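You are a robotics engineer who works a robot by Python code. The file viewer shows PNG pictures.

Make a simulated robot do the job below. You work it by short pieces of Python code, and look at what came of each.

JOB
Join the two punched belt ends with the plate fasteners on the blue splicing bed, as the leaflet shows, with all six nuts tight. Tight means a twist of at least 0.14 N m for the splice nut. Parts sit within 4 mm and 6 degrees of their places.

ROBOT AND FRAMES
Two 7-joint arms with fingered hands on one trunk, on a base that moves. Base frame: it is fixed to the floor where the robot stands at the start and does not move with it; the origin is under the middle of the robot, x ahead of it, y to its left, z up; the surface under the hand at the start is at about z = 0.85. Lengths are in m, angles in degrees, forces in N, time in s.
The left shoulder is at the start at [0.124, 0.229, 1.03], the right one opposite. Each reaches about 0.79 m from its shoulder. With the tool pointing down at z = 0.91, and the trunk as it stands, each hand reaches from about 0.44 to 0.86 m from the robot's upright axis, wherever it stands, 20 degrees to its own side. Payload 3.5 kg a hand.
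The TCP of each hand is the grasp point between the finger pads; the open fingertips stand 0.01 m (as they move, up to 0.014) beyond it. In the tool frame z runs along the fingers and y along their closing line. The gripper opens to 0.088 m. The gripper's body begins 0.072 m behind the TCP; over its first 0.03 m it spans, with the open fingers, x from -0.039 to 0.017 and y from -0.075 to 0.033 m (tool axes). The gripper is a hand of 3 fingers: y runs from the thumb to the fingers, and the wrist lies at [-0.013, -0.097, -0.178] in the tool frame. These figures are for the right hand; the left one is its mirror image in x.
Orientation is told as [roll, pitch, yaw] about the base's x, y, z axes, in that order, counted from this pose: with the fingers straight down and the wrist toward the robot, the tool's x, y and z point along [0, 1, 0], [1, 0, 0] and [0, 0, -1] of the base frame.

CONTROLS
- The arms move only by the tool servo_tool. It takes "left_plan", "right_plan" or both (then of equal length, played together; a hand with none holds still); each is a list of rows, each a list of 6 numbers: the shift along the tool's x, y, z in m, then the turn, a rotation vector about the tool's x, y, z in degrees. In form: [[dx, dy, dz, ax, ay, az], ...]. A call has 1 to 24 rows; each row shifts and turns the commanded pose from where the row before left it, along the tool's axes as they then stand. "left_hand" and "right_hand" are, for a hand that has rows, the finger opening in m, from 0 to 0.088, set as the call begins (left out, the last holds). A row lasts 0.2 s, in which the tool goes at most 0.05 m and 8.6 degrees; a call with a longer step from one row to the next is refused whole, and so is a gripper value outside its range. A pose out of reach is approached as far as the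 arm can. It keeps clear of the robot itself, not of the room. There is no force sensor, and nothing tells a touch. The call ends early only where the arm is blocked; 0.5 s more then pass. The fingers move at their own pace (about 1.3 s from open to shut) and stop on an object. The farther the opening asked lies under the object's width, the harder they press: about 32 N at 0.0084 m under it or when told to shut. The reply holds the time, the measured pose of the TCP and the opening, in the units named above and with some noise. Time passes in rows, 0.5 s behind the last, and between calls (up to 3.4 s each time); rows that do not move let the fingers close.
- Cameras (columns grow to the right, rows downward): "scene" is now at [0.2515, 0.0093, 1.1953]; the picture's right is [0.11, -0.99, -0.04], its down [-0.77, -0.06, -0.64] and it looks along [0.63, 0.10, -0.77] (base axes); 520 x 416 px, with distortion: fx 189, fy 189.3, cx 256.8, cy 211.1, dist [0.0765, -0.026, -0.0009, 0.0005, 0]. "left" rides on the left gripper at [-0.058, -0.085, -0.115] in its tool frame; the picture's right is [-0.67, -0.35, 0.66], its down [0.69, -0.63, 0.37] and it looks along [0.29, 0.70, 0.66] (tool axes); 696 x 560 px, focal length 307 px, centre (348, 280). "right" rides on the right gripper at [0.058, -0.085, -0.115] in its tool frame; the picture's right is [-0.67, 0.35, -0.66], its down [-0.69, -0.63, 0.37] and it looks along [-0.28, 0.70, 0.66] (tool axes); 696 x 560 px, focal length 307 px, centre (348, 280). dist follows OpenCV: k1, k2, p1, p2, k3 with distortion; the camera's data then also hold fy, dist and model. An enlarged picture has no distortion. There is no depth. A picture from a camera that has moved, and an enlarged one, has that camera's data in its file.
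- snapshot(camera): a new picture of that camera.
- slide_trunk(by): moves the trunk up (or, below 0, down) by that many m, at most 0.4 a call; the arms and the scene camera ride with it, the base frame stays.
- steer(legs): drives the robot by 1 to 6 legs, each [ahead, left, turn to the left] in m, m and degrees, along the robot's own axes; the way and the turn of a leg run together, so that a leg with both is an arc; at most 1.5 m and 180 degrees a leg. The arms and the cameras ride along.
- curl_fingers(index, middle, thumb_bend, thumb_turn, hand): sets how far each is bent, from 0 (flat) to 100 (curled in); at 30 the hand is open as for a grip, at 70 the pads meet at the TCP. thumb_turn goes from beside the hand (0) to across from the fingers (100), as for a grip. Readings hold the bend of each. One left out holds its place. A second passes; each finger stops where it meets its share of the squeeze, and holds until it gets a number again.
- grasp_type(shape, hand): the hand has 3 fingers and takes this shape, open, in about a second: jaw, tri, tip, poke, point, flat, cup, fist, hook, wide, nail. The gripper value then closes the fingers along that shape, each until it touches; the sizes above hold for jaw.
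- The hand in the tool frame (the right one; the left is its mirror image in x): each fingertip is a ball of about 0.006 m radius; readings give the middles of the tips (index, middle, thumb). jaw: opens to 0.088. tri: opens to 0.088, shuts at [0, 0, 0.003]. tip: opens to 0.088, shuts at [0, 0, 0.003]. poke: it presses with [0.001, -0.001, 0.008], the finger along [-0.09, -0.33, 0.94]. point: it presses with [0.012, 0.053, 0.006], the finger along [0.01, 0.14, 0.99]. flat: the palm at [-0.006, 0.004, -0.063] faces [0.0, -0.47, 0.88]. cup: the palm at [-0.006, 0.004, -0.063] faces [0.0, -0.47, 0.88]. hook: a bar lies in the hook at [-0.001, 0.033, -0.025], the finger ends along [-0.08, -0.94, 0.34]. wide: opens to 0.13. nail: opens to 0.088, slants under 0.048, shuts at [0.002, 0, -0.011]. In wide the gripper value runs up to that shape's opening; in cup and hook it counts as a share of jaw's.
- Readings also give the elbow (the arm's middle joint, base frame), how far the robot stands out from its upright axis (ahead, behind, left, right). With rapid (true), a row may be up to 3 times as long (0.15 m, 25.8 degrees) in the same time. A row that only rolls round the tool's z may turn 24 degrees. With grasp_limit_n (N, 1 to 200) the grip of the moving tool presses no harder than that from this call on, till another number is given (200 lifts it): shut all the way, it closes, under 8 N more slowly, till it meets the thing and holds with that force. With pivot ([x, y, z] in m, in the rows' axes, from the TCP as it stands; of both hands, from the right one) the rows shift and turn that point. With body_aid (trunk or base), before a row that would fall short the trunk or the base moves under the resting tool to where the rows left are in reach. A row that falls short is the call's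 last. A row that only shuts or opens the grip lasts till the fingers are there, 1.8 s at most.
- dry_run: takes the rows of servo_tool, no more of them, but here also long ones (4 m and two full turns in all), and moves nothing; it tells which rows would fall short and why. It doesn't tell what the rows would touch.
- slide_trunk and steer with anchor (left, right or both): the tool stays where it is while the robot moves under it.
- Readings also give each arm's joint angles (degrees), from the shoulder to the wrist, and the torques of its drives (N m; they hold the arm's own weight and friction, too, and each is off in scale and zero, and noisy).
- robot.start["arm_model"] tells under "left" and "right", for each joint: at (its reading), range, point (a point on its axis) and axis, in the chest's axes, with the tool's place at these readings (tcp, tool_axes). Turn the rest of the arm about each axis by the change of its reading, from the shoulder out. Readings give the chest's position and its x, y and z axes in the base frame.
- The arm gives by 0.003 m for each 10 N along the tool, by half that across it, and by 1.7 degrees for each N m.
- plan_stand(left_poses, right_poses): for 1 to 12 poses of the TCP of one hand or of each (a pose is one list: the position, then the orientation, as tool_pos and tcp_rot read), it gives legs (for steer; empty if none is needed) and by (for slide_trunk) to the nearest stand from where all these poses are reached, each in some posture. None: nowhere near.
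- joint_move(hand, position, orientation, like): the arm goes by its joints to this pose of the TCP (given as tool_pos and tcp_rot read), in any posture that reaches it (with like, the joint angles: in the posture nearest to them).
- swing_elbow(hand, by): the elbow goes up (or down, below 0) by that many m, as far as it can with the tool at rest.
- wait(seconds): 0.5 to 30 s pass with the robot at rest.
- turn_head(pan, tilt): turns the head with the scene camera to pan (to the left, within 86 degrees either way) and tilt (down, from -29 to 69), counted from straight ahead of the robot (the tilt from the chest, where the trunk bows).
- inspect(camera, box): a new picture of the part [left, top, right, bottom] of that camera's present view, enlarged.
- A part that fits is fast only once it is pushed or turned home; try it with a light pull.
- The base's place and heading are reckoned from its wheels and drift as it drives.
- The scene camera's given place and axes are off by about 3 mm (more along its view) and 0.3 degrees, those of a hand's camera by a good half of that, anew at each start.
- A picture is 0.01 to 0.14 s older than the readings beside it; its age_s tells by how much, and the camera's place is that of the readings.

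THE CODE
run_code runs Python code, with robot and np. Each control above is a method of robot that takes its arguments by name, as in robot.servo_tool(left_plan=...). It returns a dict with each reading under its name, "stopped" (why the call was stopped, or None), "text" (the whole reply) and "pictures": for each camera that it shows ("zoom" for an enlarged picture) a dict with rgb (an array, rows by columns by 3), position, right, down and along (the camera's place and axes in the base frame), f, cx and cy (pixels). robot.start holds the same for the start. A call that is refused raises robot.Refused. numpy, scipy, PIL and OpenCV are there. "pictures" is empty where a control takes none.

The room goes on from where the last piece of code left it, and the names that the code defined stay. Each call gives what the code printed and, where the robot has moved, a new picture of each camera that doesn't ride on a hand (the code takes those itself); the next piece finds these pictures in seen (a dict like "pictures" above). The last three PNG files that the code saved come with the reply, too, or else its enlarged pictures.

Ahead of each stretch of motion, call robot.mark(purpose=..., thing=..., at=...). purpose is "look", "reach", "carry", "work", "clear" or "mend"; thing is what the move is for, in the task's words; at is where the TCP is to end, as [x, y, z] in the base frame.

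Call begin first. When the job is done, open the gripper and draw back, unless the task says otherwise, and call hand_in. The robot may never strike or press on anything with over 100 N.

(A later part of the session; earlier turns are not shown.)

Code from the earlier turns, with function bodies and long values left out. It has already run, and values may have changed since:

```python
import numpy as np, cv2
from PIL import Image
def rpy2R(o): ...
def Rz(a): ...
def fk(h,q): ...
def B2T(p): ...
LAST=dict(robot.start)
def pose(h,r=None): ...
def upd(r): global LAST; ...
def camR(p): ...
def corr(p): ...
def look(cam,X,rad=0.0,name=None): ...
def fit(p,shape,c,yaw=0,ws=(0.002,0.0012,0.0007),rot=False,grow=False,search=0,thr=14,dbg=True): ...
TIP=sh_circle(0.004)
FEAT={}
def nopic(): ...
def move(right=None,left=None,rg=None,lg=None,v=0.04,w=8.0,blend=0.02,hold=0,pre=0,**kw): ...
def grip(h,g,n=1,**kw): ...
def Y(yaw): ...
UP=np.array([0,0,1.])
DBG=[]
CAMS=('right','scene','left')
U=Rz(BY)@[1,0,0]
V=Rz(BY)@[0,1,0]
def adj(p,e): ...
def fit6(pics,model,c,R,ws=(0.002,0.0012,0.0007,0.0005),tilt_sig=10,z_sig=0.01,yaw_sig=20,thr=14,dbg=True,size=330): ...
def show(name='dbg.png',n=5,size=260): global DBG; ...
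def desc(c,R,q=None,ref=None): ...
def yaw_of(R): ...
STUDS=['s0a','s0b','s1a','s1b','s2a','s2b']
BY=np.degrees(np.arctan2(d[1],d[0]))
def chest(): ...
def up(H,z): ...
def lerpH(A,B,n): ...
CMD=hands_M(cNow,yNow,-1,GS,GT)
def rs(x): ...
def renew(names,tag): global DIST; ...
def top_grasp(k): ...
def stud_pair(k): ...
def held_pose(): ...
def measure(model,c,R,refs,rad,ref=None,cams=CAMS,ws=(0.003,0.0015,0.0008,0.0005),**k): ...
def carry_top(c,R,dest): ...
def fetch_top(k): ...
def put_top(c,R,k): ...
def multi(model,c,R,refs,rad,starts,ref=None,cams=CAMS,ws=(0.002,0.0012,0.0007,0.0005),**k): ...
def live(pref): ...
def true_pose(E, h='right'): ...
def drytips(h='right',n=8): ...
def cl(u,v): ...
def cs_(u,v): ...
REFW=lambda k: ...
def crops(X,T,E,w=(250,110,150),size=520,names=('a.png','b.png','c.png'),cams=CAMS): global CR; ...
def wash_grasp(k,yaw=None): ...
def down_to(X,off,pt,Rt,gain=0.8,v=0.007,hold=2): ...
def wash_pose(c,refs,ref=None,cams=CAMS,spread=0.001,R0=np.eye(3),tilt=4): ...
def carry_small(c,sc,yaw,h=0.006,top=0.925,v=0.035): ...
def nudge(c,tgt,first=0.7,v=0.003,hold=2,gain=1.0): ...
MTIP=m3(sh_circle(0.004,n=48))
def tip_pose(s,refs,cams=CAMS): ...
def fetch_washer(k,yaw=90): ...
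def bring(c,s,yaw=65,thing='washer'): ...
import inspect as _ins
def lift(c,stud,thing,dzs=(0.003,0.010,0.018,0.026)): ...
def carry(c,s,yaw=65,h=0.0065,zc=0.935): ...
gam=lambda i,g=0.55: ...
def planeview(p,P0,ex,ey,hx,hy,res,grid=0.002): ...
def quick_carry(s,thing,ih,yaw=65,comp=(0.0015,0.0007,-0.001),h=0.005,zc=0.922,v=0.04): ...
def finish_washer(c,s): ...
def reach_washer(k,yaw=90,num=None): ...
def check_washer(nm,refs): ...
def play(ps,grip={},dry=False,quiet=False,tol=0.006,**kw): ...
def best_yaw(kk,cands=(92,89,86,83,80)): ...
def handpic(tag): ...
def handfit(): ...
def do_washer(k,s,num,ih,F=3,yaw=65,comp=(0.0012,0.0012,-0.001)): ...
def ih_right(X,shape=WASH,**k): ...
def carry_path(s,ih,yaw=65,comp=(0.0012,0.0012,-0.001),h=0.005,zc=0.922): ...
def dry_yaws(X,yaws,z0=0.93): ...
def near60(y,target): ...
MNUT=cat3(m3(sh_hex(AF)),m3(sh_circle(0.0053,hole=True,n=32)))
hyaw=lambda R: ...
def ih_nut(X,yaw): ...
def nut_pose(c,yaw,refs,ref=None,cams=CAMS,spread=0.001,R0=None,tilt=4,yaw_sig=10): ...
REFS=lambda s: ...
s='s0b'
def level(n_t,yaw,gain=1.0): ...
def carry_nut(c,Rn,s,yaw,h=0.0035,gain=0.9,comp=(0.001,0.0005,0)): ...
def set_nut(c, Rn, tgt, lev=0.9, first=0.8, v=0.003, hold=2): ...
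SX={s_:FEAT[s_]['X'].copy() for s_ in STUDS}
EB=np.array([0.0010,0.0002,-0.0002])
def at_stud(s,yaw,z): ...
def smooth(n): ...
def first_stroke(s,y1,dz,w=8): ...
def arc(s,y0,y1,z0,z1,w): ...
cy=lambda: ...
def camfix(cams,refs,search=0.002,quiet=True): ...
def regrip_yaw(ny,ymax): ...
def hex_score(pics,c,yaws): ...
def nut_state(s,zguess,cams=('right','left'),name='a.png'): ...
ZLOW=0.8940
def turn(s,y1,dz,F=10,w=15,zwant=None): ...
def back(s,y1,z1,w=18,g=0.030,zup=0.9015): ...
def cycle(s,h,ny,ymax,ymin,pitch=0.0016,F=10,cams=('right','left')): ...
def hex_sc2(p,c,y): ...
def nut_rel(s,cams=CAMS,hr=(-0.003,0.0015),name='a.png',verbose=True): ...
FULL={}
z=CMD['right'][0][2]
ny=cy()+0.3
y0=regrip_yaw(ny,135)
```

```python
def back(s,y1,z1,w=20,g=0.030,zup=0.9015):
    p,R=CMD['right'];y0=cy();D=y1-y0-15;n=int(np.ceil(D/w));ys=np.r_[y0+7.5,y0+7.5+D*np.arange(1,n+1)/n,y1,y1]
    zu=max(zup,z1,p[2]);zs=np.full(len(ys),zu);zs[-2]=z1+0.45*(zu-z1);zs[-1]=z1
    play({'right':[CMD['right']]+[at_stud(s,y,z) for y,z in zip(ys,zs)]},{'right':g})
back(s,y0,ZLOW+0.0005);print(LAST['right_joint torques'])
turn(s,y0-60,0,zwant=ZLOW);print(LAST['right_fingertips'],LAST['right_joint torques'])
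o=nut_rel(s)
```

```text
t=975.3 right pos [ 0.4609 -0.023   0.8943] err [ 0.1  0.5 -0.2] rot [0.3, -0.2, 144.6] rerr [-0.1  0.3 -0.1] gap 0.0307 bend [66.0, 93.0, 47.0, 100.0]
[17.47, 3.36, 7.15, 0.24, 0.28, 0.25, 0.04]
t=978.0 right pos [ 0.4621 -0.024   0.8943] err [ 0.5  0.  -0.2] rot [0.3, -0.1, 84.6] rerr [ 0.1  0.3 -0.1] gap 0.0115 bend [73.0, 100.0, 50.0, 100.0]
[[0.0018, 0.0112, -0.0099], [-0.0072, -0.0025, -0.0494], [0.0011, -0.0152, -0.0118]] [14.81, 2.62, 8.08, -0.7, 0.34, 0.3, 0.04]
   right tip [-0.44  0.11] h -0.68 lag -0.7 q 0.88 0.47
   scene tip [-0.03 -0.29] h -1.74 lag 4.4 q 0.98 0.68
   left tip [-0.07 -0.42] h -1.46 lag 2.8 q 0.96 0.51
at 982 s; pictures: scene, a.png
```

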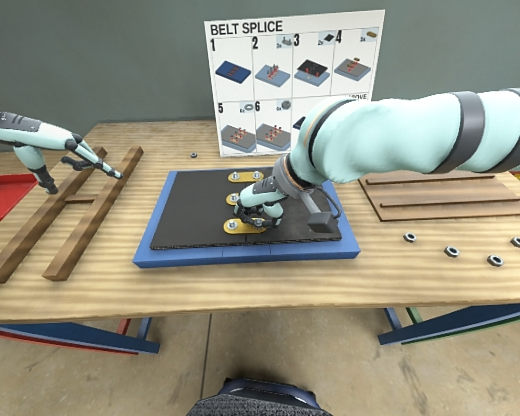

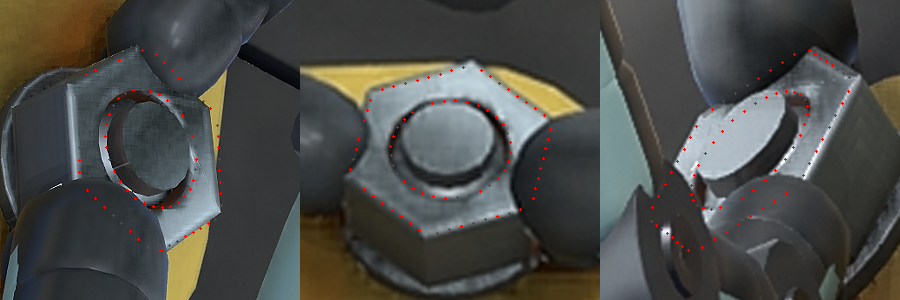

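```python
z=CMD['right'][0][2];play({'right':arc(s,cy(),cy()-60,z,z,12)});print(LAST['right_fingertips'],LAST['right_joint torques'])
o=nut_rel(s,cams=('right','left'))
```

```text
t=985.5 right pos [ 0.4621 -0.0252  0.8941] err [ 0.6 -0.2 -0.4] rot [0.2, 0.2, 24.6] rerr [ 0.1  0.3 -0.1] gap 0.0118 bend [73.0, 100.0, 50.0, 100.0]
[[0.0035, 0.011, -0.01], [-0.0072, -0.0025, -0.0494], [0.0016, -0.0131, -0.0106]] [14.14, 2.28, 6.98, -1.33, 0.05, 0.36, 0.06]
   right tip [ 0.23 -0.16] h -2.16 lag 3.7 q 0.90 0.51
   left tip [-0.03 -0.2 ] h -1.70 lag -1.6 q 0.96 0.64
at 988 s; pictures: scene, a.png
```

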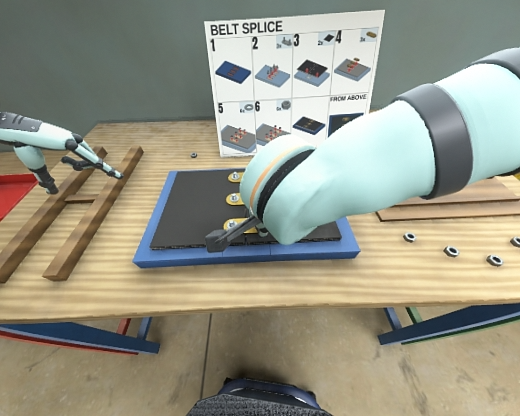

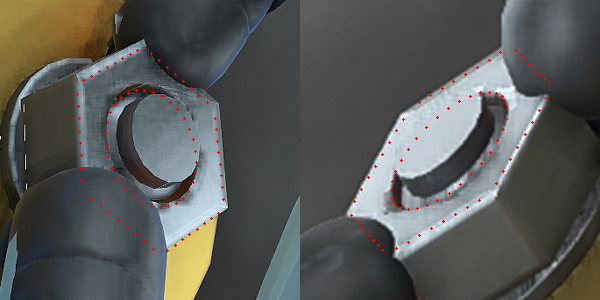

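```python
for i in range(2):
    z=CMD['right'][0][2];play({'right':arc(s,cy(),cy()-25,z,z,8)});print(LAST['right_fingertips'],LAST['right_joint torques'])
    o=nut_rel(s,cams=('right','left'),name='a.png' if i==0 else 'b.png')
    if np.mean([(x[3]-hyaw(pose('right')[1])+10)%60-10 for x in o])>10:break
```

```text
t=991.1 right pos [ 0.4615 -0.027   0.8942] err [ 0.3 -1.7 -0.3] rot [-0.1, -0.1, -0.2] rerr [-0.1 -0.1  0.1] gap 0.0119 bend [73.0, 100.0, 50.0, 100.0]
[[0.0035, 0.011, -0.01], [-0.0072, -0.0025, -0.0494], [0.003, -0.0141, -0.0106]] [13.49, 3.34, 6.48, -2.18, -0.07, 0.32, 0.01]
   right tip [-0.15  0.6 ] h -2.29 lag 3.5 q 0.90 0.45
   left tip [0.   0.44] h -2.04 lag 3.4 q 0.90 0.55
t=996.3 right pos [ 0.461  -0.0273  0.8941] err [ 0.1 -1.9 -0.4] rot [0.0, 0.2, -25.1] rerr [0.1 0.2 0.2] gap 0.0118 bend [73.0, 100.0, 50.0, 100.0]
[[0.0035, 0.011, -0.01], [-0.0072, -0.0025, -0.0494], [0.003, -0.0141, -0.0106]] [13.13, 5.18, 5.2, -3.39, -0.22, 0.14, 0.04]
   right tip [-0.02  0.42] h -2.10 lag 4.1 q 0.92 0.45
   left tip [0.15 0.46] h -2.08 lag 0.7 q 1.00 0.57
at 999 s; pictures: scene, a.png, b.png
```

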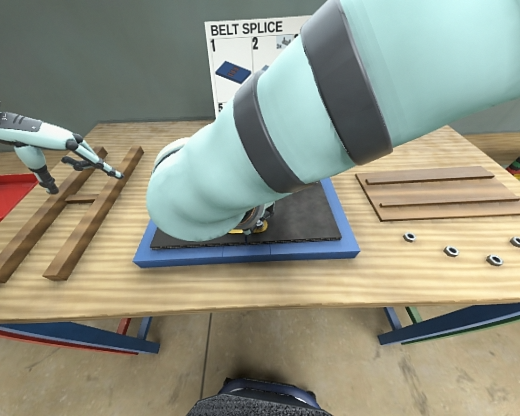

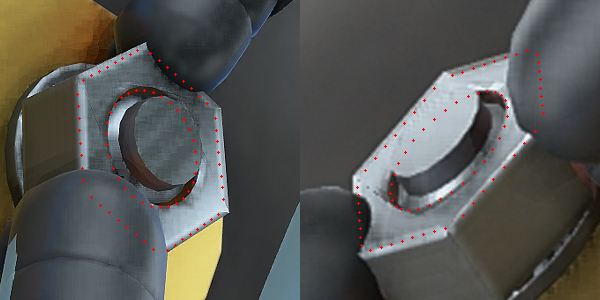

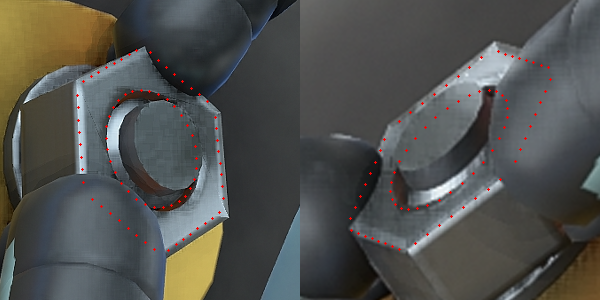

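```python
lagof=lambda o:float(np.median([(x[3]-hyaw(pose('right')[1])+10)%60-10 for x in o]))
SX[s]=SX[s]+0.0003*V;ZLOW=0.8933
ny=cy()+2;y0=regrip_yaw(ny,135);back(s,y0,ZLOW+0.0003);print(LAST['right_joint torques'])
turn(s,y0-45,0,zwant=ZLOW,w=10)
for i in range(4):
    if i:z=CMD['right'][0][2];play({'right':arc(s,cy(),cy()-40,z,z,10)})
    print(LAST['right_fingertips'],LAST['right_joint torques'])
    o=nut_rel(s,cams=CAMS if cy()>40 else ('right','left'),hr=(-0.004,0),name='a.png')
    if not -6<lagof(o)<9:break
```

```text
t=1003.9 right pos [ 0.461  -0.0232  0.8939] err [-0.4  0.4  0.3] rot [0.2, 0.2, 94.6] rerr [-0.2  0.2 -0.1] gap 0.0296 bend [67.0, 93.0, 48.0, 100.0]
[14.69, 2.78, 7.14, -0.34, 0.01, 0.32, 0.04]
t=1006.8 right pos [ 0.4615 -0.024   0.8929] err [-0.1  0.3 -0.7] rot [0.1, -0.1, 49.6] rerr [ 0.1  0.  -0.1] gap 0.0113 bend [73.0, 100.0, 50.0, 100.0]
[[0.0032, 0.0114, -0.0104], [-0.0076, -0.0021, -0.0494], [0.0012, -0.016, -0.0114]] [13.6, 2.24, 5.54, -0.16, 0.2, 0.08, -0.04]
   right tip [ 0.36 -0.5 ] h -2.03 lag 10.6 q 0.94 0.42
   left tip [-0.07 -0.52] h -1.93 lag 4.3 q 0.85 0.62
t=1011.9 right pos [ 0.4611 -0.0236  0.893 ] err [-0.2  1.3 -0.6] rot [-0.1, 0.0, 9.5] rerr [-0.1 -0.  -0.2] gap 0.0114 bend [73.0, 100.0, 50.0, 100.0]
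[[0.0037, 0.0114, -0.0092], [-0.0076, -0.0021, -0.0494], [0.003, -0.0153, -0.0108]] [12.63, 3.9, 3.73, -1.15, 0.39, -0.31, -0.02]
   right tip [ 0.18 -0.68] h -1.91 lag 19.0 q 0.88 0.55
   left tip [ 0.14 -0.82] h -2.30 lag 18.2 q 0.85 0.55
at 1014 s; pictures: scene, a.png
```

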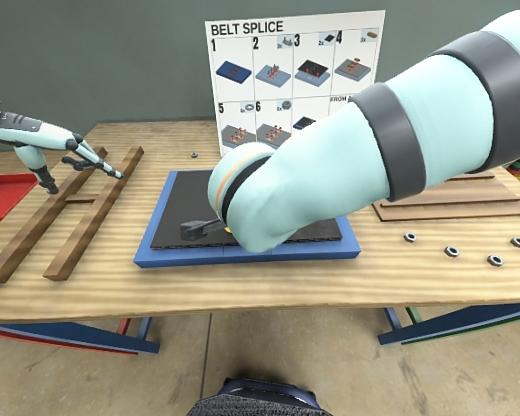

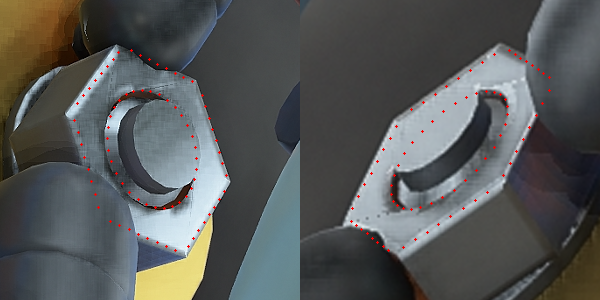

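```python
def tq(n=6):
    T=[LAST['right_joint torques']]
    for i in range(n):T.append(upd(robot.wait(seconds=0.5))['right_joint torques'])
    T=np.array(T[1:]);print('tq',T.mean(0).round(3),'sd',T.std(0).round(3));return T.mean(0)
def jac():
    chp,chR=chest();pp,_,P,X=fk('right',LAST['right_joint angles']);pn=chR.T@(SX[s]-0.004*UP-chp)
    return np.hstack([np.cross(X,pn-P)@chR.T,X@chR.T])
t10=tq();print(jac().round(3))
grip('right',0.0,n=3,grasp_limit_n=200);print(LAST['right_fingertips'])
t32=tq()
o=nut_rel(s,cams=('right','left'),hr=(-0.004,0))
```

```text
tq [12.393  4.145  4.268 -0.087  0.702 -0.257 -0.132] sd [0.084 0.103 0.283 0.057 0.031 0.053 0.022]
[[ 0.016  0.111  0.358  0.184 -0.941  0.283]
 [ 0.246 -0.163  0.219  0.618 -0.113 -0.778]
 [-0.183  0.285  0.242  0.781 -0.028  0.624]
 [-0.303 -0.129 -0.184 -0.587  0.308  0.748]
 [-0.132 -0.081 -0.086 -0.192  0.845 -0.499]
 [-0.124  0.115 -0.053  0.684  0.729 -0.03 ]
 [ 0.005  0.025  0.006  0.596  0.094 -0.798]]
t=1020.2 right pos [ 0.4629 -0.022   0.8943] err [1.6 2.9 0.7] rot [-0.1, 0.0, 9.3] rerr [-0.1 -0.  -0.4] gap 0.0062 bend [74.0, 100.0, 50.0, 100.0]
[[0.0027, 0.0085, -0.0104], [-0.0076, -0.0021, -0.0494], [0.0054, -0.0108, -0.0111]]
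tq [11.367  4.778  2.097  1.068  1.373 -0.682 -0.222] sd [0.18  0.194 0.146 0.174 0.031 0.049 0.015]
   right tip [ 0.23 -2.22] h -1.91 lag 22.8 q 0.83 0.49
   left tip [-0.44  1.23] h -0.17 lag 30.7 q 0.62 0.61
at 1026 s; pictures: scene, a.png
```

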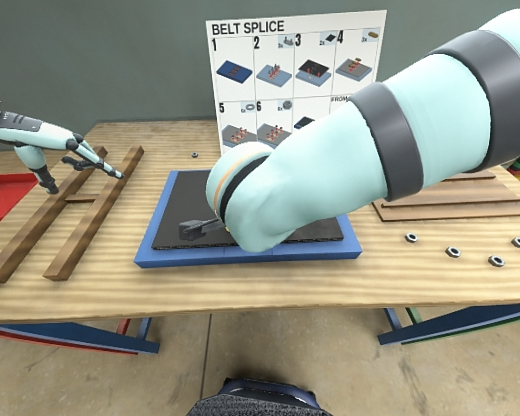

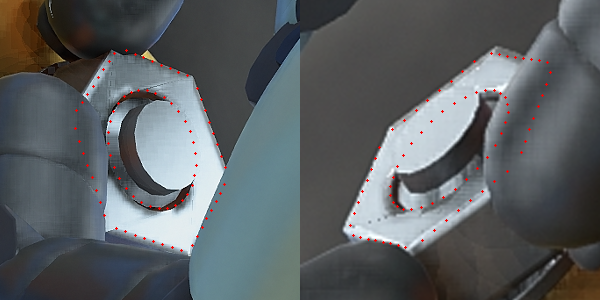

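```python
grip('right',0.030,grasp_limit_n=10);print(LAST['right_fingertips'])
t0=tq()
def twist(t,t0):
    J=jac()[4:];u,sv,vt=np.linalg.svd(J[:,:3]);k=u[:,2];k=k/(k@J[:,5]);d=(t-t0)[4:]
    F=np.linalg.lstsq(jac()[:,:3]/np.array([1,1,.6,.6,.15,.15,.1])[:,None],(t-t0-jac()[:,5]*(k@d))/np.array([1,1,.6,.6,.15,.15,.1]),rcond=None)[0]
    Rh=pose('right')[1];print('  clockwise twist %.3f N m'%(-k@d),'k',k.round(2),'force on nut in tool axes',(Rh.T@F).round(1));return -k@d
twist(t10,t0);twist(t32,t0)
o=nut_rel(s,cams=('right','left'),hr=(-0.004,0))
```

```text
t=1029.2 right pos [ 0.4606 -0.0259  0.8942] err [-0.7 -1.   0.6] rot [-0.1, 0.1, 9.4] rerr [-0.1  0.1 -0.3] gap 0.0307 bend [66.0, 93.0, 47.0, 100.0]
[[0.0013, 0.0202, -0.0108], [-0.0061, -0.0026, -0.0396], [0.002, -0.0222, -0.0119]]
tq [13.085  4.068  5.483 -2.393 -0.338 -0.06   0.008] sd [0.068 0.054 0.064 0.083 0.009 0.012 0.011]
  clockwise twist 0.030 N m k [-0.16  0.12 -1.16] force on nut in tool axes [-5.5 -5.   0.3]
  clockwise twist 0.085 N m k [-0.16  0.12 -1.16] force on nut in tool axes [-10.6  -6.1   2.4]
   right tip [-1.42 -0.9 ] h 0.11 lag 30.3 q 0.79 0.69
   left tip [ 0.13 -2.24] h -2.19 lag 28.9 q 0.92 0.66
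at 1035 s; pictures: scene, a.png
```

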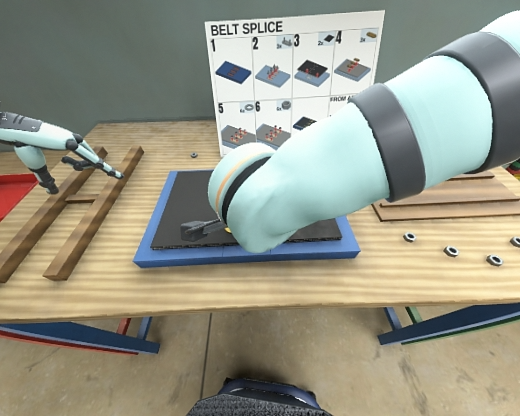

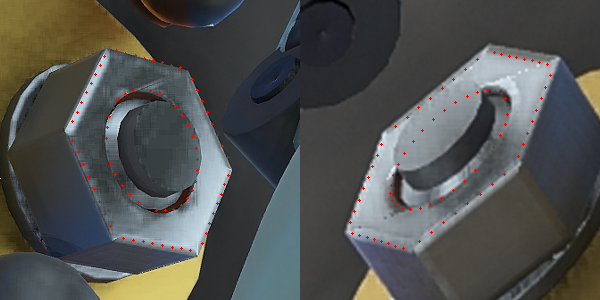

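```python
def tip_in_hand(s,z=0.9074):
    p=look('right',SX[s],0.02);best=None
    for dx in (0,-1,1,-2,2):
        for dy in (0,-1,1,-2,2):
            f=fit(p,TIP,np.r_[SX[s][:2]+np.array([dx,dy])*0.001,z],ws=(0.0008,0.0005,0.0004),dbg=False)
            if f and (best is None or f['q']>best['q']+0.02):best=f
    pr,R=pose('right');ih=R.T@(best['c']-pr);ys=np.arange(0,60,1.0);sc=hex_score([p],best['c']-0.0022*UP,ys);hy=hyaw(R);lag=(ys[sc.argmax()]-hy+20)%60-20
    print('  stud in hand',(ih*1e3).round(2),'q %.2f nut yaw %.1f lag %.1f'%(best['q'],hy-BY+lag,lag));return ih,hy-BY+lag
ih,ny=tip_in_hand(s)
def about(ih,dyaw,want,z):
    # new commanded pose: turn by dyaw about the stud, which is to end at 'want' (x,y) in the hand
    p,R=CMD['right'];S_=p+R@np.r_[ih[:2],0];R2=Rz(dyaw)@R;p2=S_-R2@np.r_[want,0];p2[2]=z;return p2,R2
WANT=np.array([0.0022,-0.0010])
z=CMD['right'][0][2];D=ny+7-cy()
move(right=[about(ih,D*0.2,WANT,z+0.003),about(ih,D*0.85,WANT,z+0.003),about(ih,D,WANT,z-0.0006)],v=0.003,w=7,blend=0.001,hold=2)
ih,ny=tip_in_hand(s);t0=tq(3)
ims=[look(c_,SX[s],0.03) for c_ in ('right','left')]
Image.fromarray(np.hstack([cv2.resize(gam(i['rgb'],0.7),(600,480)) for i in ims])).save('a.png')
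```

```text
stud in hand [  0.2    1.44 -13.1 ] q 0.81 nut yaw 26.6 lag 30.6
t=1041.3 right pos [ 0.4638 -0.0239  0.8925] err [-1.2  1.3 -0.5] rot [0.1, 0.0, 46.8] rerr [ 0.1  0.1 -0.2] gap 0.0306 bend [66.0, 93.0, 47.0, 100.0]
  stud in hand [  1.66  -3.97 -14.9 ] q 0.79 nut yaw 25.6 lag -7.8
tq [13.8    3.197  6.55  -1.63  -0.28   0.097  0.017] sd [0.064 0.025 0.037 0.059 0.008 0.009 0.012]
at 1045 s; pictures: scene, a.png
```

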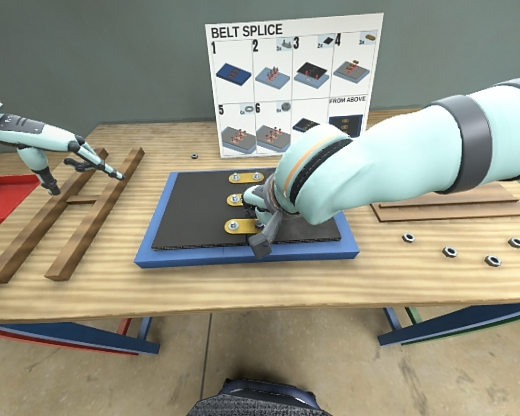

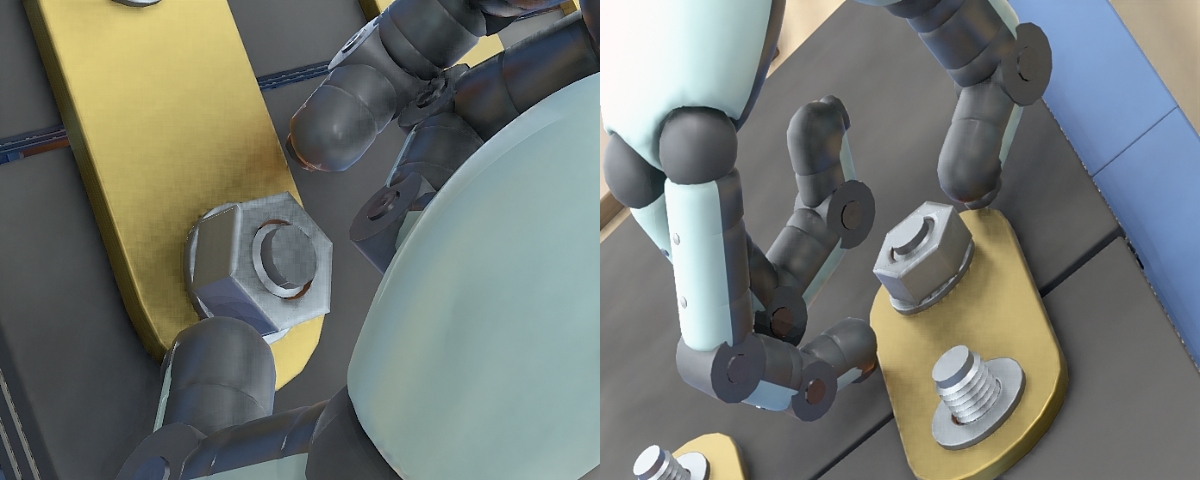

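```python
def twist_rows(D,w=8,piv=WANT,dz=0):
    p,R=CMD['right'];S_=p+R@np.r_[piv,0];n=int(np.ceil(abs(D)/w));out=[]
    for k in range(1,n+1):
        R2=Rz(-D*k/n)@R;out.append((S_-R2@np.r_[piv,0]+dz*k/n*UP,R2))
    return out
def pics2(name):
    ims=[look(c_,SX[s],0.03) for c_ in ('right','left')]
    Image.fromarray(np.hstack([cv2.resize(gam(i['rgb'],0.7),(600,480)) for i in ims])).save(name)
robot.mark(purpose='work',thing='nut 1',at=CMD['right'][0].tolist())
grip('right',0.0,n=2,grasp_limit_n=200);print(LAST['right_fingertips']);ta=np.array(LAST['right_joint torques']);twist(ta,t0);pics2('a.png')
assert LAST['right_finger_gap']>0.007
play({'right':twist_rows(24)});tb=np.array(LAST['right_joint torques']);print(LAST['right_fingertips'],tb);twist(tb,t0);pics2('b.png')
tc=tq(2);twist(tc,t0)
ih,ny=tip_in_hand(s)
```

```text
t=1046.9 right pos [ 0.4635 -0.0255  0.8937] err [-1.5 -0.3  0.7] rot [0.1, 0.0, 46.7] rerr [ 0.1  0.1 -0.3] gap 0.0089 bend [74.0, 98.0, 50.0, 100.0]
[[0.0029, 0.0089, -0.0104], [-0.0067, -0.0038, -0.0454], [0.0007, -0.016, -0.0108]]
  clockwise twist -0.024 N m k [-0.08  0.19 -1.19] force on nut in tool axes [0.4 2.3 3. ]
t=1048.7 right pos [ 0.4633 -0.0252  0.8939] err [-1.2  0.9  0.9] rot [0.2, -0.1, 23.0] rerr [ 0.2 -0.   0. ] gap 0.0067 bend [74.0, 100.0, 50.0, 100.0]
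[[0.0035, 0.0088, -0.0093], [-0.0072, -0.0027, -0.0488], [-0.0024, -0.0149, -0.0095]] [11.66  3.6   2.96 -1.92  0.1  -0.34  0.01]
  clockwise twist 0.129 N m k [-0.16  0.17 -1.16] force on nut in tool axes [-3.2  2.8  7.4]
tq [11.175  3.96   3.21  -1.43   0.2   -0.305  0.025] sd [0.165 0.02  0.29  0.14  0.04  0.075 0.015]
  clockwise twist 0.155 N m k [-0.17  0.16 -1.16] force on nut in tool axes [-3.4  1.7  6.9]
  stud in hand [  0.13  -0.36 -13.5 ] q 0.90 nut yaw 24.6 lag 14.9
at 1050 s; pictures: scene, a.png, b.png
```

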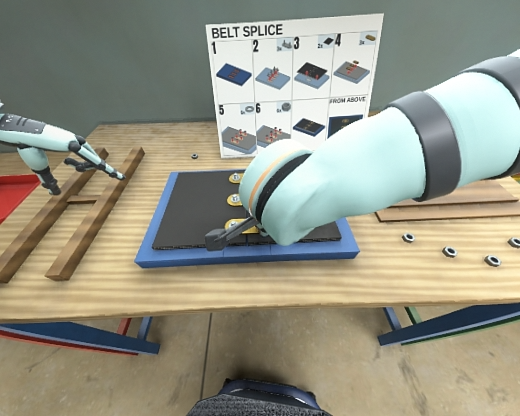

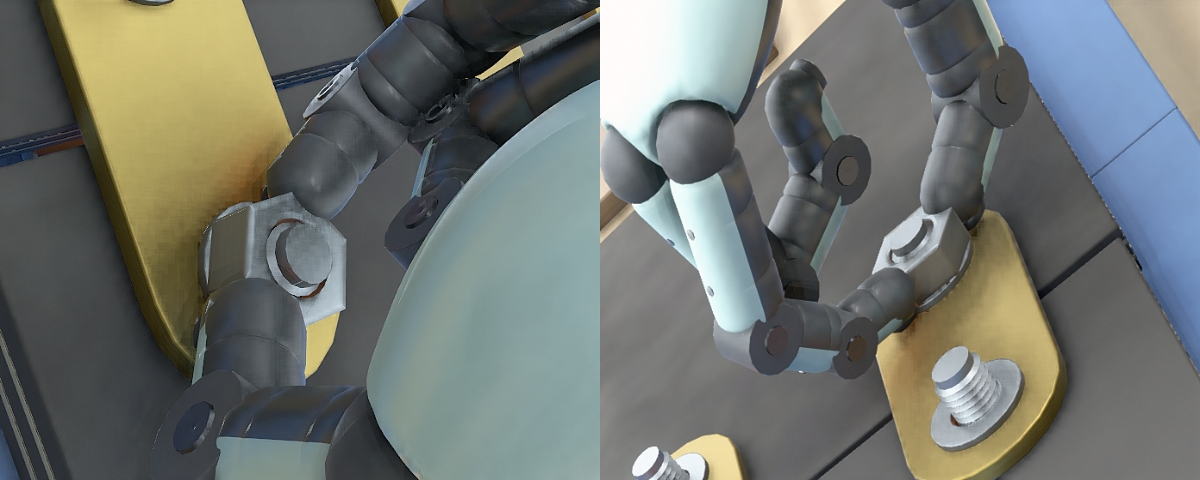

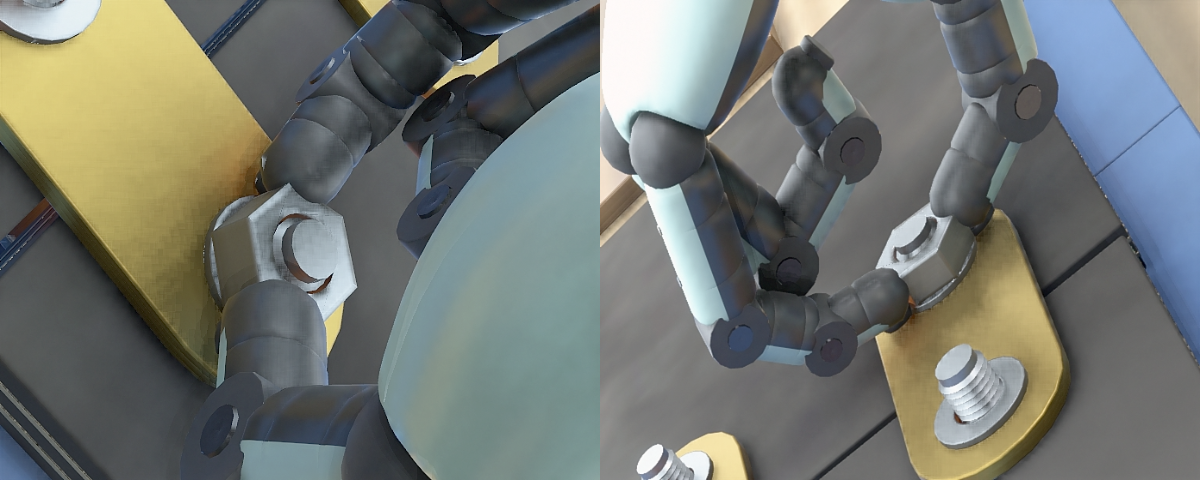

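```python
play({'right':twist_rows(10,w=5)});tb=np.array(LAST['right_joint torques']);print(LAST['right_fingertips'],tb);twist(tb,t0);pics2('b.png')
tc2=tq(2);twist(tc2,t0)
ih,ny=tip_in_hand(s)
```

```text
t=1053.1 right pos [ 0.4632 -0.0254  0.8942] err [-1.   1.   1.2] rot [0.0, -0.2, 13.1] rerr [ 0.  -0.2  0.1] gap 0.0066 bend [73.0, 100.0, 50.0, 100.0]
[[0.0026, 0.0103, -0.0096], [-0.0072, -0.0027, -0.0488], [-0.0005, -0.0143, -0.0089]] [11.42  3.84  3.58 -0.43  0.72 -0.01  0.1 ]
  clockwise twist 0.290 N m k [-0.18  0.13 -1.15] force on nut in tool axes [-3.9 -1.1  5.7]
tq [11.07   3.69   3.4   -0.38   0.795 -0.035  0.055] sd [0.16  0.18  0.03  0.06  0.005 0.015 0.005]
  clockwise twist 0.252 N m k [-0.18  0.13 -1.15] force on nut in tool axes [-4.3 -1.1  6.3]
  stud in hand [ -0.53  -0.25 -13.1 ] q 0.94 nut yaw 7.6 lag 7.9
at 1055 s; pictures: scene, b.png
```

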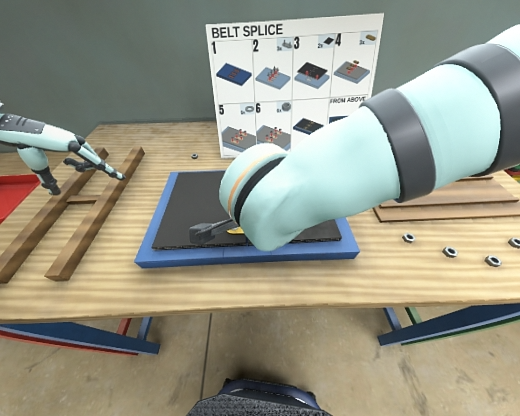

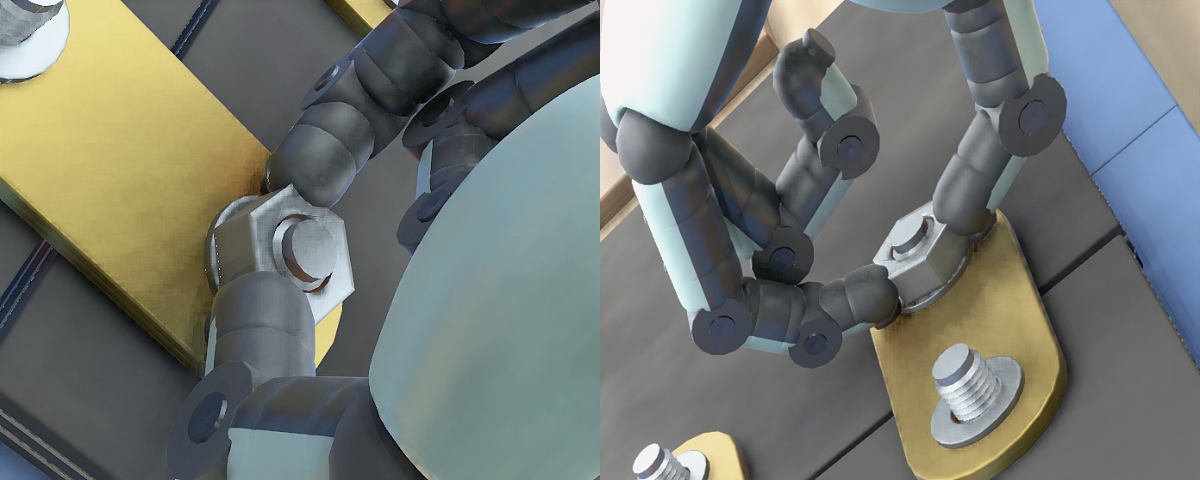

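```python
LOG=[]
_upd=upd
def upd(r):
    r=_upd(r);LOG.append({k:LAST[k] for k in ('clock','right_joint angles','right_joint torques','right_finger_gap','right_tool_pos','right_tcp_rot','chest axes')});return r
def gauge(t=None):
    t=np.array(LAST['right_joint torques']) if t is None else t
    J=jac()[4:];u,sv,vt=np.linalg.svd(J[:,:3]);k=u[:,2];k=k/(k@J[:,5]);return -k@t[4:]
play({'right':twist_rows(10,w=5)});print(LAST['right_fingertips'],LAST['right_joint torques'],'gauge %.3f'%gauge());pics2('b.png')
tc3=tq(2);print('gauge %.3f'%gauge(tc3))
ih,ny=tip_in_hand(s)
```

```text
t=1057.6 right pos [ 0.4632 -0.0258  0.8944] err [-0.6  0.8  1.4] rot [0.0, -0.4, 3.6] rerr [ 0.  -0.4  0.6] gap 0.0063 bend [73.0, 100.0, 50.0, 100.0]
[[0.0026, 0.0103, -0.0096], [-0.0072, -0.0027, -0.0488], [0.002, -0.0149, -0.01]] [11.64, 3.33, 3.71, -1.42, 0.7, 0.11, 0.19] gauge 0.340
tq [11.34   3.6    4.06  -1.165  0.61   0.16   0.145] sd [0.09  0.02  0.07  0.105 0.    0.01  0.005]
gauge 0.262
  stud in hand [  3.48  -2.12 -13.  ] q 0.75 nut yaw -8.4 lag 1.5
at 1059 s; pictures: scene, b.png
```

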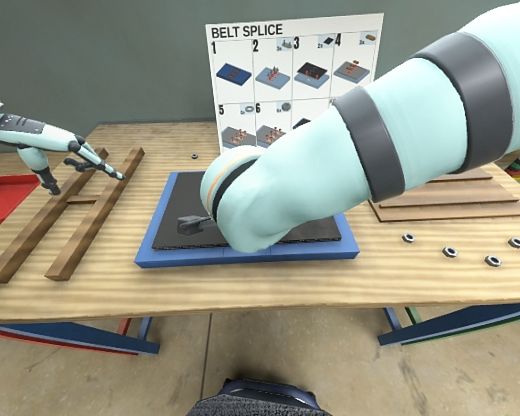

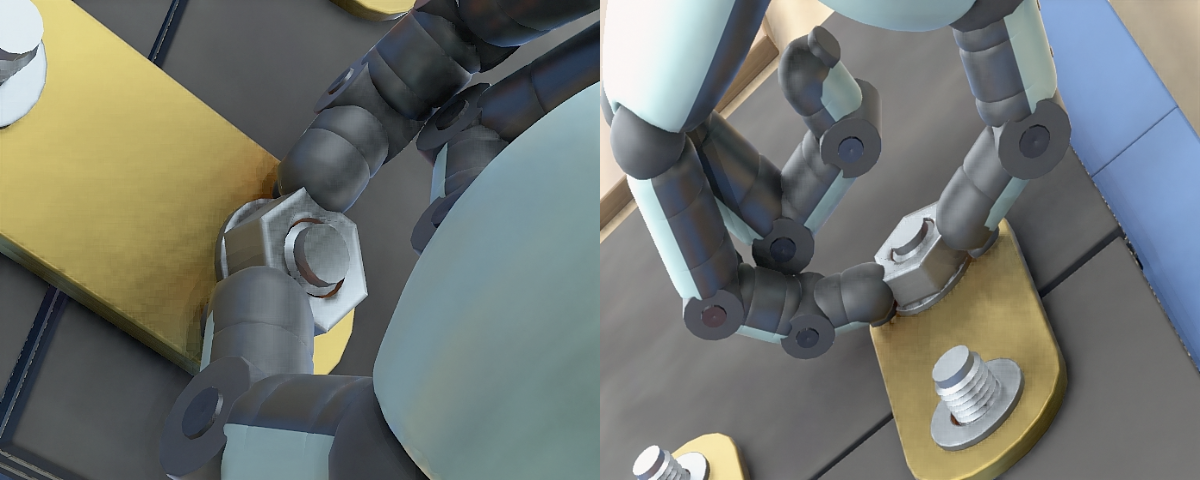

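```python
tpk=np.array(LOG[-3]['right_joint torques'])
robot.mark(purpose='clear',thing='nut 1',at=CMD['right'][0].tolist())
grip('right',0.030);t0=tq(3);print('gauge0 %.3f'%gauge(t0));twist(tpk,t0);twist(tc3,t0)
o=nut_rel(s,cams=('right','left'),hr=(-0.004,-0.001));print([near60(x[3]-BY,0) for x in o]);pics2('b.png')
```

```text
t=1060.9 right pos [ 0.4631 -0.027   0.893 ] err [-0.7 -0.4  0. ] rot [-0.1, 0.0, 2.9] rerr [-0.1 -0.  -0.1] gap 0.0315 bend [65.0, 93.0, 45.0, 100.0]
tq [12.987  4.3    5.233 -2.497 -0.353 -0.077  0.02 ] sd [0.025 0.05  0.033 0.038 0.021 0.009 0.   ]
gauge0 -0.033
  clockwise twist 0.366 N m k [-0.18  0.11 -1.14] force on nut in tool axes [-2.6 -2.4  3.6]
  clockwise twist 0.293 N m k [-0.18  0.11 -1.14] force on nut in tool axes [-2.2 -2.5  3.4]
   right tip [-1.25 -0.75] h -0.35 lag 10.4 q 0.71 0.50
   left tip [ 0.12 -2.22] h -2.07 lag 10.2 q 0.96 0.80
[np.float64(-0.1707981767438813), np.float64(-0.3738283212758162)]
at 1066 s; pictures: scene, a.png, b.png
```

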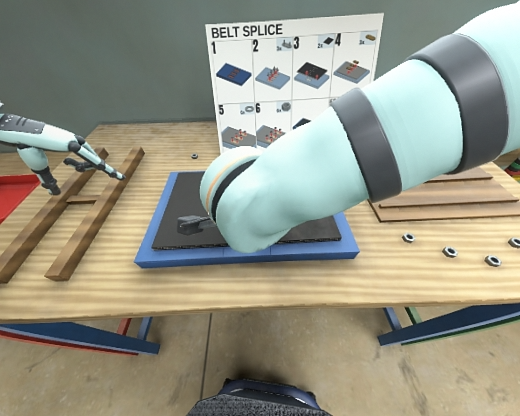

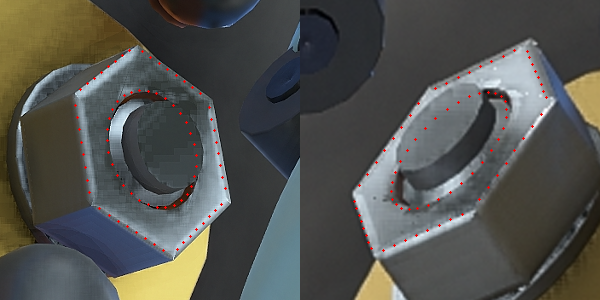

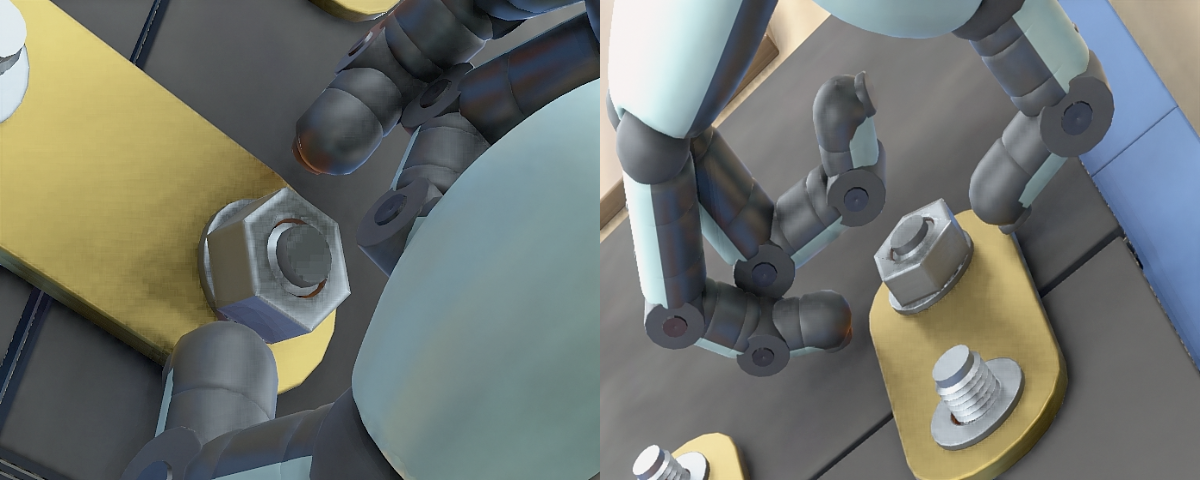

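```python
NUTY={'s0b':-0.3};FEAT['s0b']['gone']=True
OXY=np.array([0.0018,-0.0008]);NOFF=np.array([0.0020,-0.0008,-0.0138])
def ih_nut(X,yaw,name='b.png'):
    p=look('right',X,0.02);g=np.arange(-0.003,0.00301,0.0005);best=max((hex_score([p],X+[a,b,0],[yaw])[0],a,b) for a in g for b in g)
    c,Rn,q=fit6([p],MNUT,X+[best[1],best[2],0],Rz(yaw),ws=(0.0007,0.0005),tilt_sig=0.05,yaw_sig=2,z_sig=0.00001,size=300)
    pr,R=pose('right');ih=R.T@(c-pr);print('right cam: nut in hand',(ih*1e3).round(2),'yaw-hand %.1f'%(near60(yaw_of(Rn),hyaw(R))-hyaw(R)),q);return ih,list(q.values())[0]
def reach_nut(nm,num,ywant):
    Xn=FEAT[nm]['X'];yn=near60(FEAT[nm]['yaw'],BY+ywant);Rg=Y(yn);g=Xn-Rg@NOFF-EB;p,R=CMD['right']
    W=[(np.r_[p[:2],0.924],R),(np.r_[g[:2]*0.85+p[:2]*0.15,0.920],Y(yn*0.85+hyaw(R)*0.15)),(np.r_[g[:2],0.885],Rg),(g+0.017*UP,Rg)]
    assert 'every row' in move(right=W+[(g,Rg)],v=0.04,w=8,blend=0.015,dry=True)['text']
    robot.mark(purpose='reach',thing='nut %d'%num,at=g.tolist())
    move(right=W,v=0.04,w=8,blend=0.015,hold=2,grasp_limit_n=5);print('elbow',LAST['right_elbow'],LAST['right_joint angles'])
    DBG.clear();ih,q=ih_nut(Xn,yn);p_,R_=pose('right');d=R_@(ih-NOFF);p,R=CMD['right']
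    assert q>0.3 and np.abs(d[:2]).max()<0.005
    move(right=[(p+d*[0.7,0.7,0.4],R),(p+d*[0.7,0.7,1],R)],v=0.005,blend=0.002,hold=2)
    ih,q=ih_nut(Xn,yn);print(LAST['right_fingertips']);show('a.png',size=300);return ih,yn
print({n:(B2T(FEAT[n]['X']).round(3),round(FEAT[n]['yaw']-BY,1)) for n in live('n')})
ih,yn=reach_nut('n1',2,30)
```

```text
{'n1': (array([-0.086, -0.314]), np.float64(33.2)), 'n2': (array([-0.119, -0.368]), np.float64(41.2)), 'n3': (array([-0.139, -0.427]), np.float64(-17.9))}
DRY 11 every row is in reach
right fingertips at the last pose, as now bent (base frame): [[0.528, -0.293, 0.855], [0.518, -0.318, 0.885], [0.498, -0.325, 0.856]]
t=1071.5 right pos [ 0.5146 -0.3085  0.8616] err [-0.4  1.4  0.1] rot [-0.1, 0.1, 46.5] rerr [-0.1 -0.  -0.2] gap 0.0312 bend [65.0, 93.0, 45.0, 100.0]
elbow [0.2647, -0.5979, 1.1011] [116.2, 102.3, -97.8, 129.8, 106.0, -47.2, 24.1]
right cam: nut in hand [-0.21 -2.53  3.52] yaw-hand -0.1 {'r0': 0.55}
t=1074.8 right pos [ 0.5158 -0.3113  0.8453] err [0.5 0.6 1.1] rot [0.0, 0.0, 46.5] rerr [ 0.   0.  -0.2] gap 0.0313 bend [66.0, 93.0, 46.0, 100.0]
right cam: nut in hand [  3.38   0.71 -12.78] yaw-hand 0.6 {'r0': 0.62}
[[0.0012, 0.0211, -0.0112], [-0.0078, -0.0031, -0.0401], [0.0013, -0.0219, -0.0116]]
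at 1075 s; pictures: scene, a.png
```

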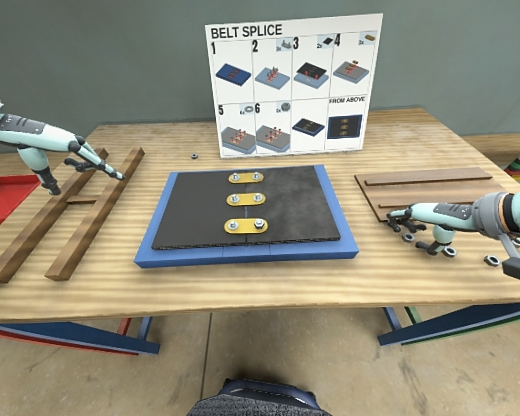

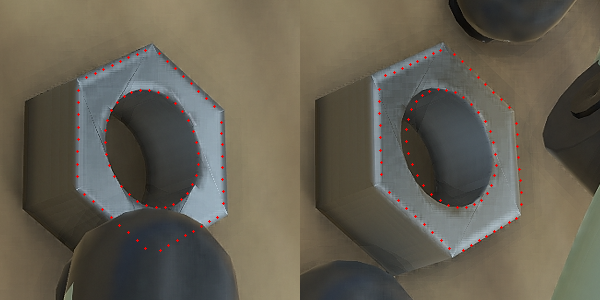

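```python
def locate(names):
    FULL.clear();cams=('scene','left');refs=[n for n in STUDS if n not in names and not FEAT[n].get('gone')]+live('n')
    E,o=camfix(cams,refs,quiet=False)
    for s_ in names:
        pics=[adj(look(cam,SX[s_],0.02),E[cam]) for cam in cams];best=None
        for dx in (0,-1,1):
            for dy in (0,-1,1):
                try:o=fit6(pics,MTIP,SX[s_]+np.array([dx,dy,0])*0.0012,np.eye(3),ws=(0.0008,0.0005,0.0004),tilt_sig=0.01,yaw_sig=0.01,z_sig=0.0005,dbg=False)
                except Exception:continue
                if best is None or sum(o[2].values())>sum(best[2].values())+0.02:best=o
        c,R,q=best;print(s_,end=' ');desc(c,R,q,SX[s_])
        if sum(q.values())>1.4:SX[s_]=c.copy();FEAT[s_]['X']=c.copy()
locate(['s0a','s0b']);FEAT['s0a']['gone']=False
def lift_nut(nm,num,s,yn):
    grip('right',0.0,grasp_limit_n=5);print(LAST['right_fingertips']);assert LAST['right_finger_gap']>0.008
    FEAT[nm]['gone']=True;robot.mark(purpose='carry',thing='nut %d'%num,at=(SX[s]-0.009*UP).tolist())
    p0,R0=CMD['right']
    play({'right':[(p0+dz*UP,R0) for dz in (0.004,0.012,0.020,0.032,0.046,0.058,0.064)]});print(LAST['right_fingertips'])
    assert LAST['right_finger_gap']>0.008
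    p,R=pose('right');c=p+R@np.array([0.0025,-0.001,-0.0132])
    c,Rn,q=nut_pose(c,yn,REFS('')+live('n')[1:],ref=c,cams=('right','scene'),spread=0.0013);show('a.png',size=330);return c,Rn,q
s='s0a';c,Rn,q=lift_nut('n1',2,s,yn)
```

```text
refs [('s1a', 's'), ('s1b', 's'), ('s2a', 's'), ('s2b', 's'), ('n1', 's'), ('n2', 's'), ('n3', 's'), ('s1a', 'l'), ('s1b', 'l'), ('s2a', 'l'), ('s2b', 'l'), ('n1', 'l')] [] {'l': [0.8, -0.7, 0.4], 's': [0.3, -0.2, -0.2]}
s0a c [0.4524 0.023  0.9075] uvz mm [ 1.79 -2.23  0.07] roll/pitch/yaw [ -0.     0.   -13.43] {'s0': 1.0, 'l1': 1.0}
s0b c [ 0.4622 -0.0259  0.9075] uvz mm [ 0.1  -2.02  0.1 ] roll/pitch/yaw [ -0.    -0.   -13.43] {'s0': 0.96, 'l1': 0.83}
t=1083.7 right pos [ 0.5141 -0.3102  0.8452] err [-1.2  1.7  1. ] rot [0.0, 0.1, 46.5] rerr [-0.1  0.1 -0.2] gap 0.0139 bend [73.0, 95.0, 50.0, 100.0]
[[0.0029, 0.0109, -0.0109], [-0.008, -0.0023, -0.0418], [0.0025, -0.0156, -0.0122]]
t=1085.6 right pos [ 0.5158 -0.3122  0.9078] err [ 0.5 -0.3 -0.4] rot [-0.1, 0.1, 46.5] rerr [-0.1 -0.  -0.2] gap 0.0123 bend [73.0, 99.0, 50.0, 100.0]
[[0.0025, 0.0107, -0.0102], [-0.008, -0.0025, -0.0483], [0.0016, -0.0152, -0.0108]]
c [ 0.513  -0.3109  0.9211] uvz mm [-0.26  0.3   0.14] roll/pitch/yaw [ 1.59  1.53 34.48] {'r0': 0.56, 's1': 0.72}
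  normal uv deg [ 2.2 -0.4] in hand [  2.9  -1.1 -13.3] nut yaw - hand 1.4
at 1087 s; pictures: scene, a.png
```

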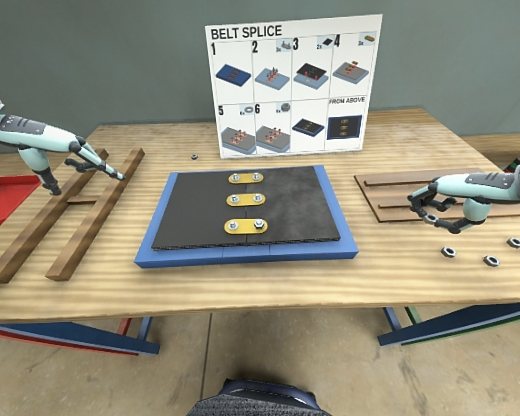

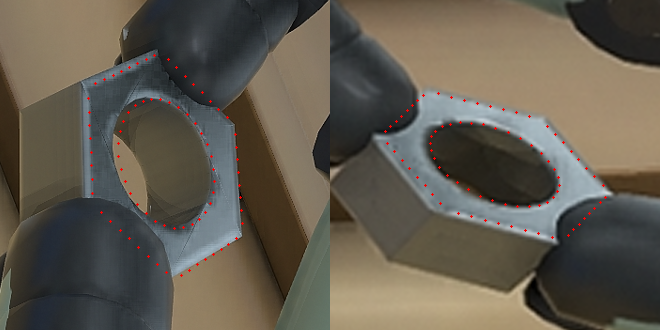

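```python
REFS=lambda s:[n for n in STUDS if n!=s and n[:2]!=s[:2] and not FEAT[n].get('gone')]+live('n')[:1] if s else [n for n in STUDS if not FEAT[n].get('gone')]+live('n')[:1]
c,Rn=carry_nut(c,Rn,s,125,h=0.003,gain=0.8)
c,Rn,q=nut_pose(c,0,REFS(s),ref=SX[s],R0=Rn,tilt=6,cams=('right','scene'),spread=0.0018);show('a.png',n=3,size=400)
print(LAST['right_elbow'],LAST['right_joint angles'])
```

```text
DRY 16 every row is in reach
right fingertips at the last pose, as now bent (base frame): [[0.442, 0.031, 0.916], [0.459, 0.029, 0.954], [0.463, 0.015, 0.916]]
t=1093.1 right pos [0.4533 0.0241 0.9061] err [ 0.8 -1.6  0.7] rot [-1.3, -1.2, 138.2] rerr [ 0.   0.  -0.2] gap 0.0123 bend [73.0, 99.0, 50.0, 100.0]
c [0.4535 0.024  0.9184] uvz mm [ 1.34  0.79 10.95] roll/pitch/yaw [ -2.51   1.17 125.11] {'r0': 0.6, 's1': 0.65}
  normal uv deg [-2.7 -0.5] in hand [ -0.4   0.1 -12.3] nut yaw - hand 0.3
[0.4582, -0.3118, 1.0514] [112.0, 31.6, -68.8, 83.1, 153.0, -88.9, -33.6]
at 1094 s; pictures: scene, a.png
```

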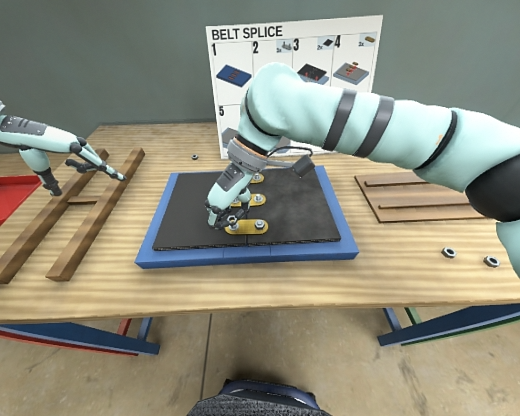

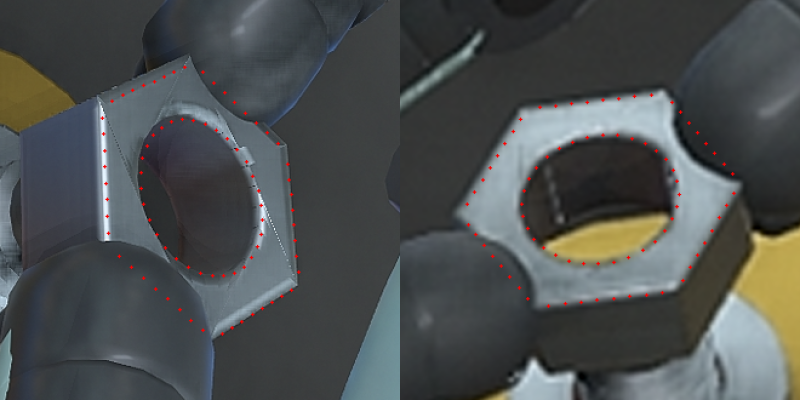

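```python
print(robot.start['pictures'].keys());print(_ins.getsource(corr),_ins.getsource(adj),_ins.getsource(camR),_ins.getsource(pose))
sp=robot.start['pictures'].get('right')
if sp is not None:
    R0_=rpy2R(robot.start['right_tcp_rot']);print(R0_.T@(np.array(sp['position'])-robot.start['right_tool_pos']),R0_.T@camR(sp))
P=[]
for i in range(6):
    sp=robot.snapshot(camera='right')['pictures']['right'];p,R=pose('right');P.append(R.T@(np.array(sp['position'])-p))
print((np.array(P)*1e3).round(2));print(R.T@camR(sp));nopic()
```

```text
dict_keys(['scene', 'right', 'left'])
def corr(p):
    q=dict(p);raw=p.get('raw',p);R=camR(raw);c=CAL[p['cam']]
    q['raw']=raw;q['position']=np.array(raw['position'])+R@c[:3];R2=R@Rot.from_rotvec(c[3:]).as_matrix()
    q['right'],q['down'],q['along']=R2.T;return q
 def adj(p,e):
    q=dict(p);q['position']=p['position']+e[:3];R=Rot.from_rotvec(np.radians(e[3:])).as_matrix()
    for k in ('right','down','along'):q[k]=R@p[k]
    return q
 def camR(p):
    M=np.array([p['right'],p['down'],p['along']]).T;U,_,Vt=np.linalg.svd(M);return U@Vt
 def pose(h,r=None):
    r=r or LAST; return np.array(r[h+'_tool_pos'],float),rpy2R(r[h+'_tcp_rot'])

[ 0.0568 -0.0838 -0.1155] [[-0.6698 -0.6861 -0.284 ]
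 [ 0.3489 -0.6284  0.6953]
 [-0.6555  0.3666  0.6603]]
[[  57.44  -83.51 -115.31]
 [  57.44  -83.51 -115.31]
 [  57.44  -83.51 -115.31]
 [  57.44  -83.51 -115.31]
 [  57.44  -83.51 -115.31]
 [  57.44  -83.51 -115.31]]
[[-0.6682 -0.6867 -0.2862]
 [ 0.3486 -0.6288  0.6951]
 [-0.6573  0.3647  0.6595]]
at 1096 s; pictures: none.png
```

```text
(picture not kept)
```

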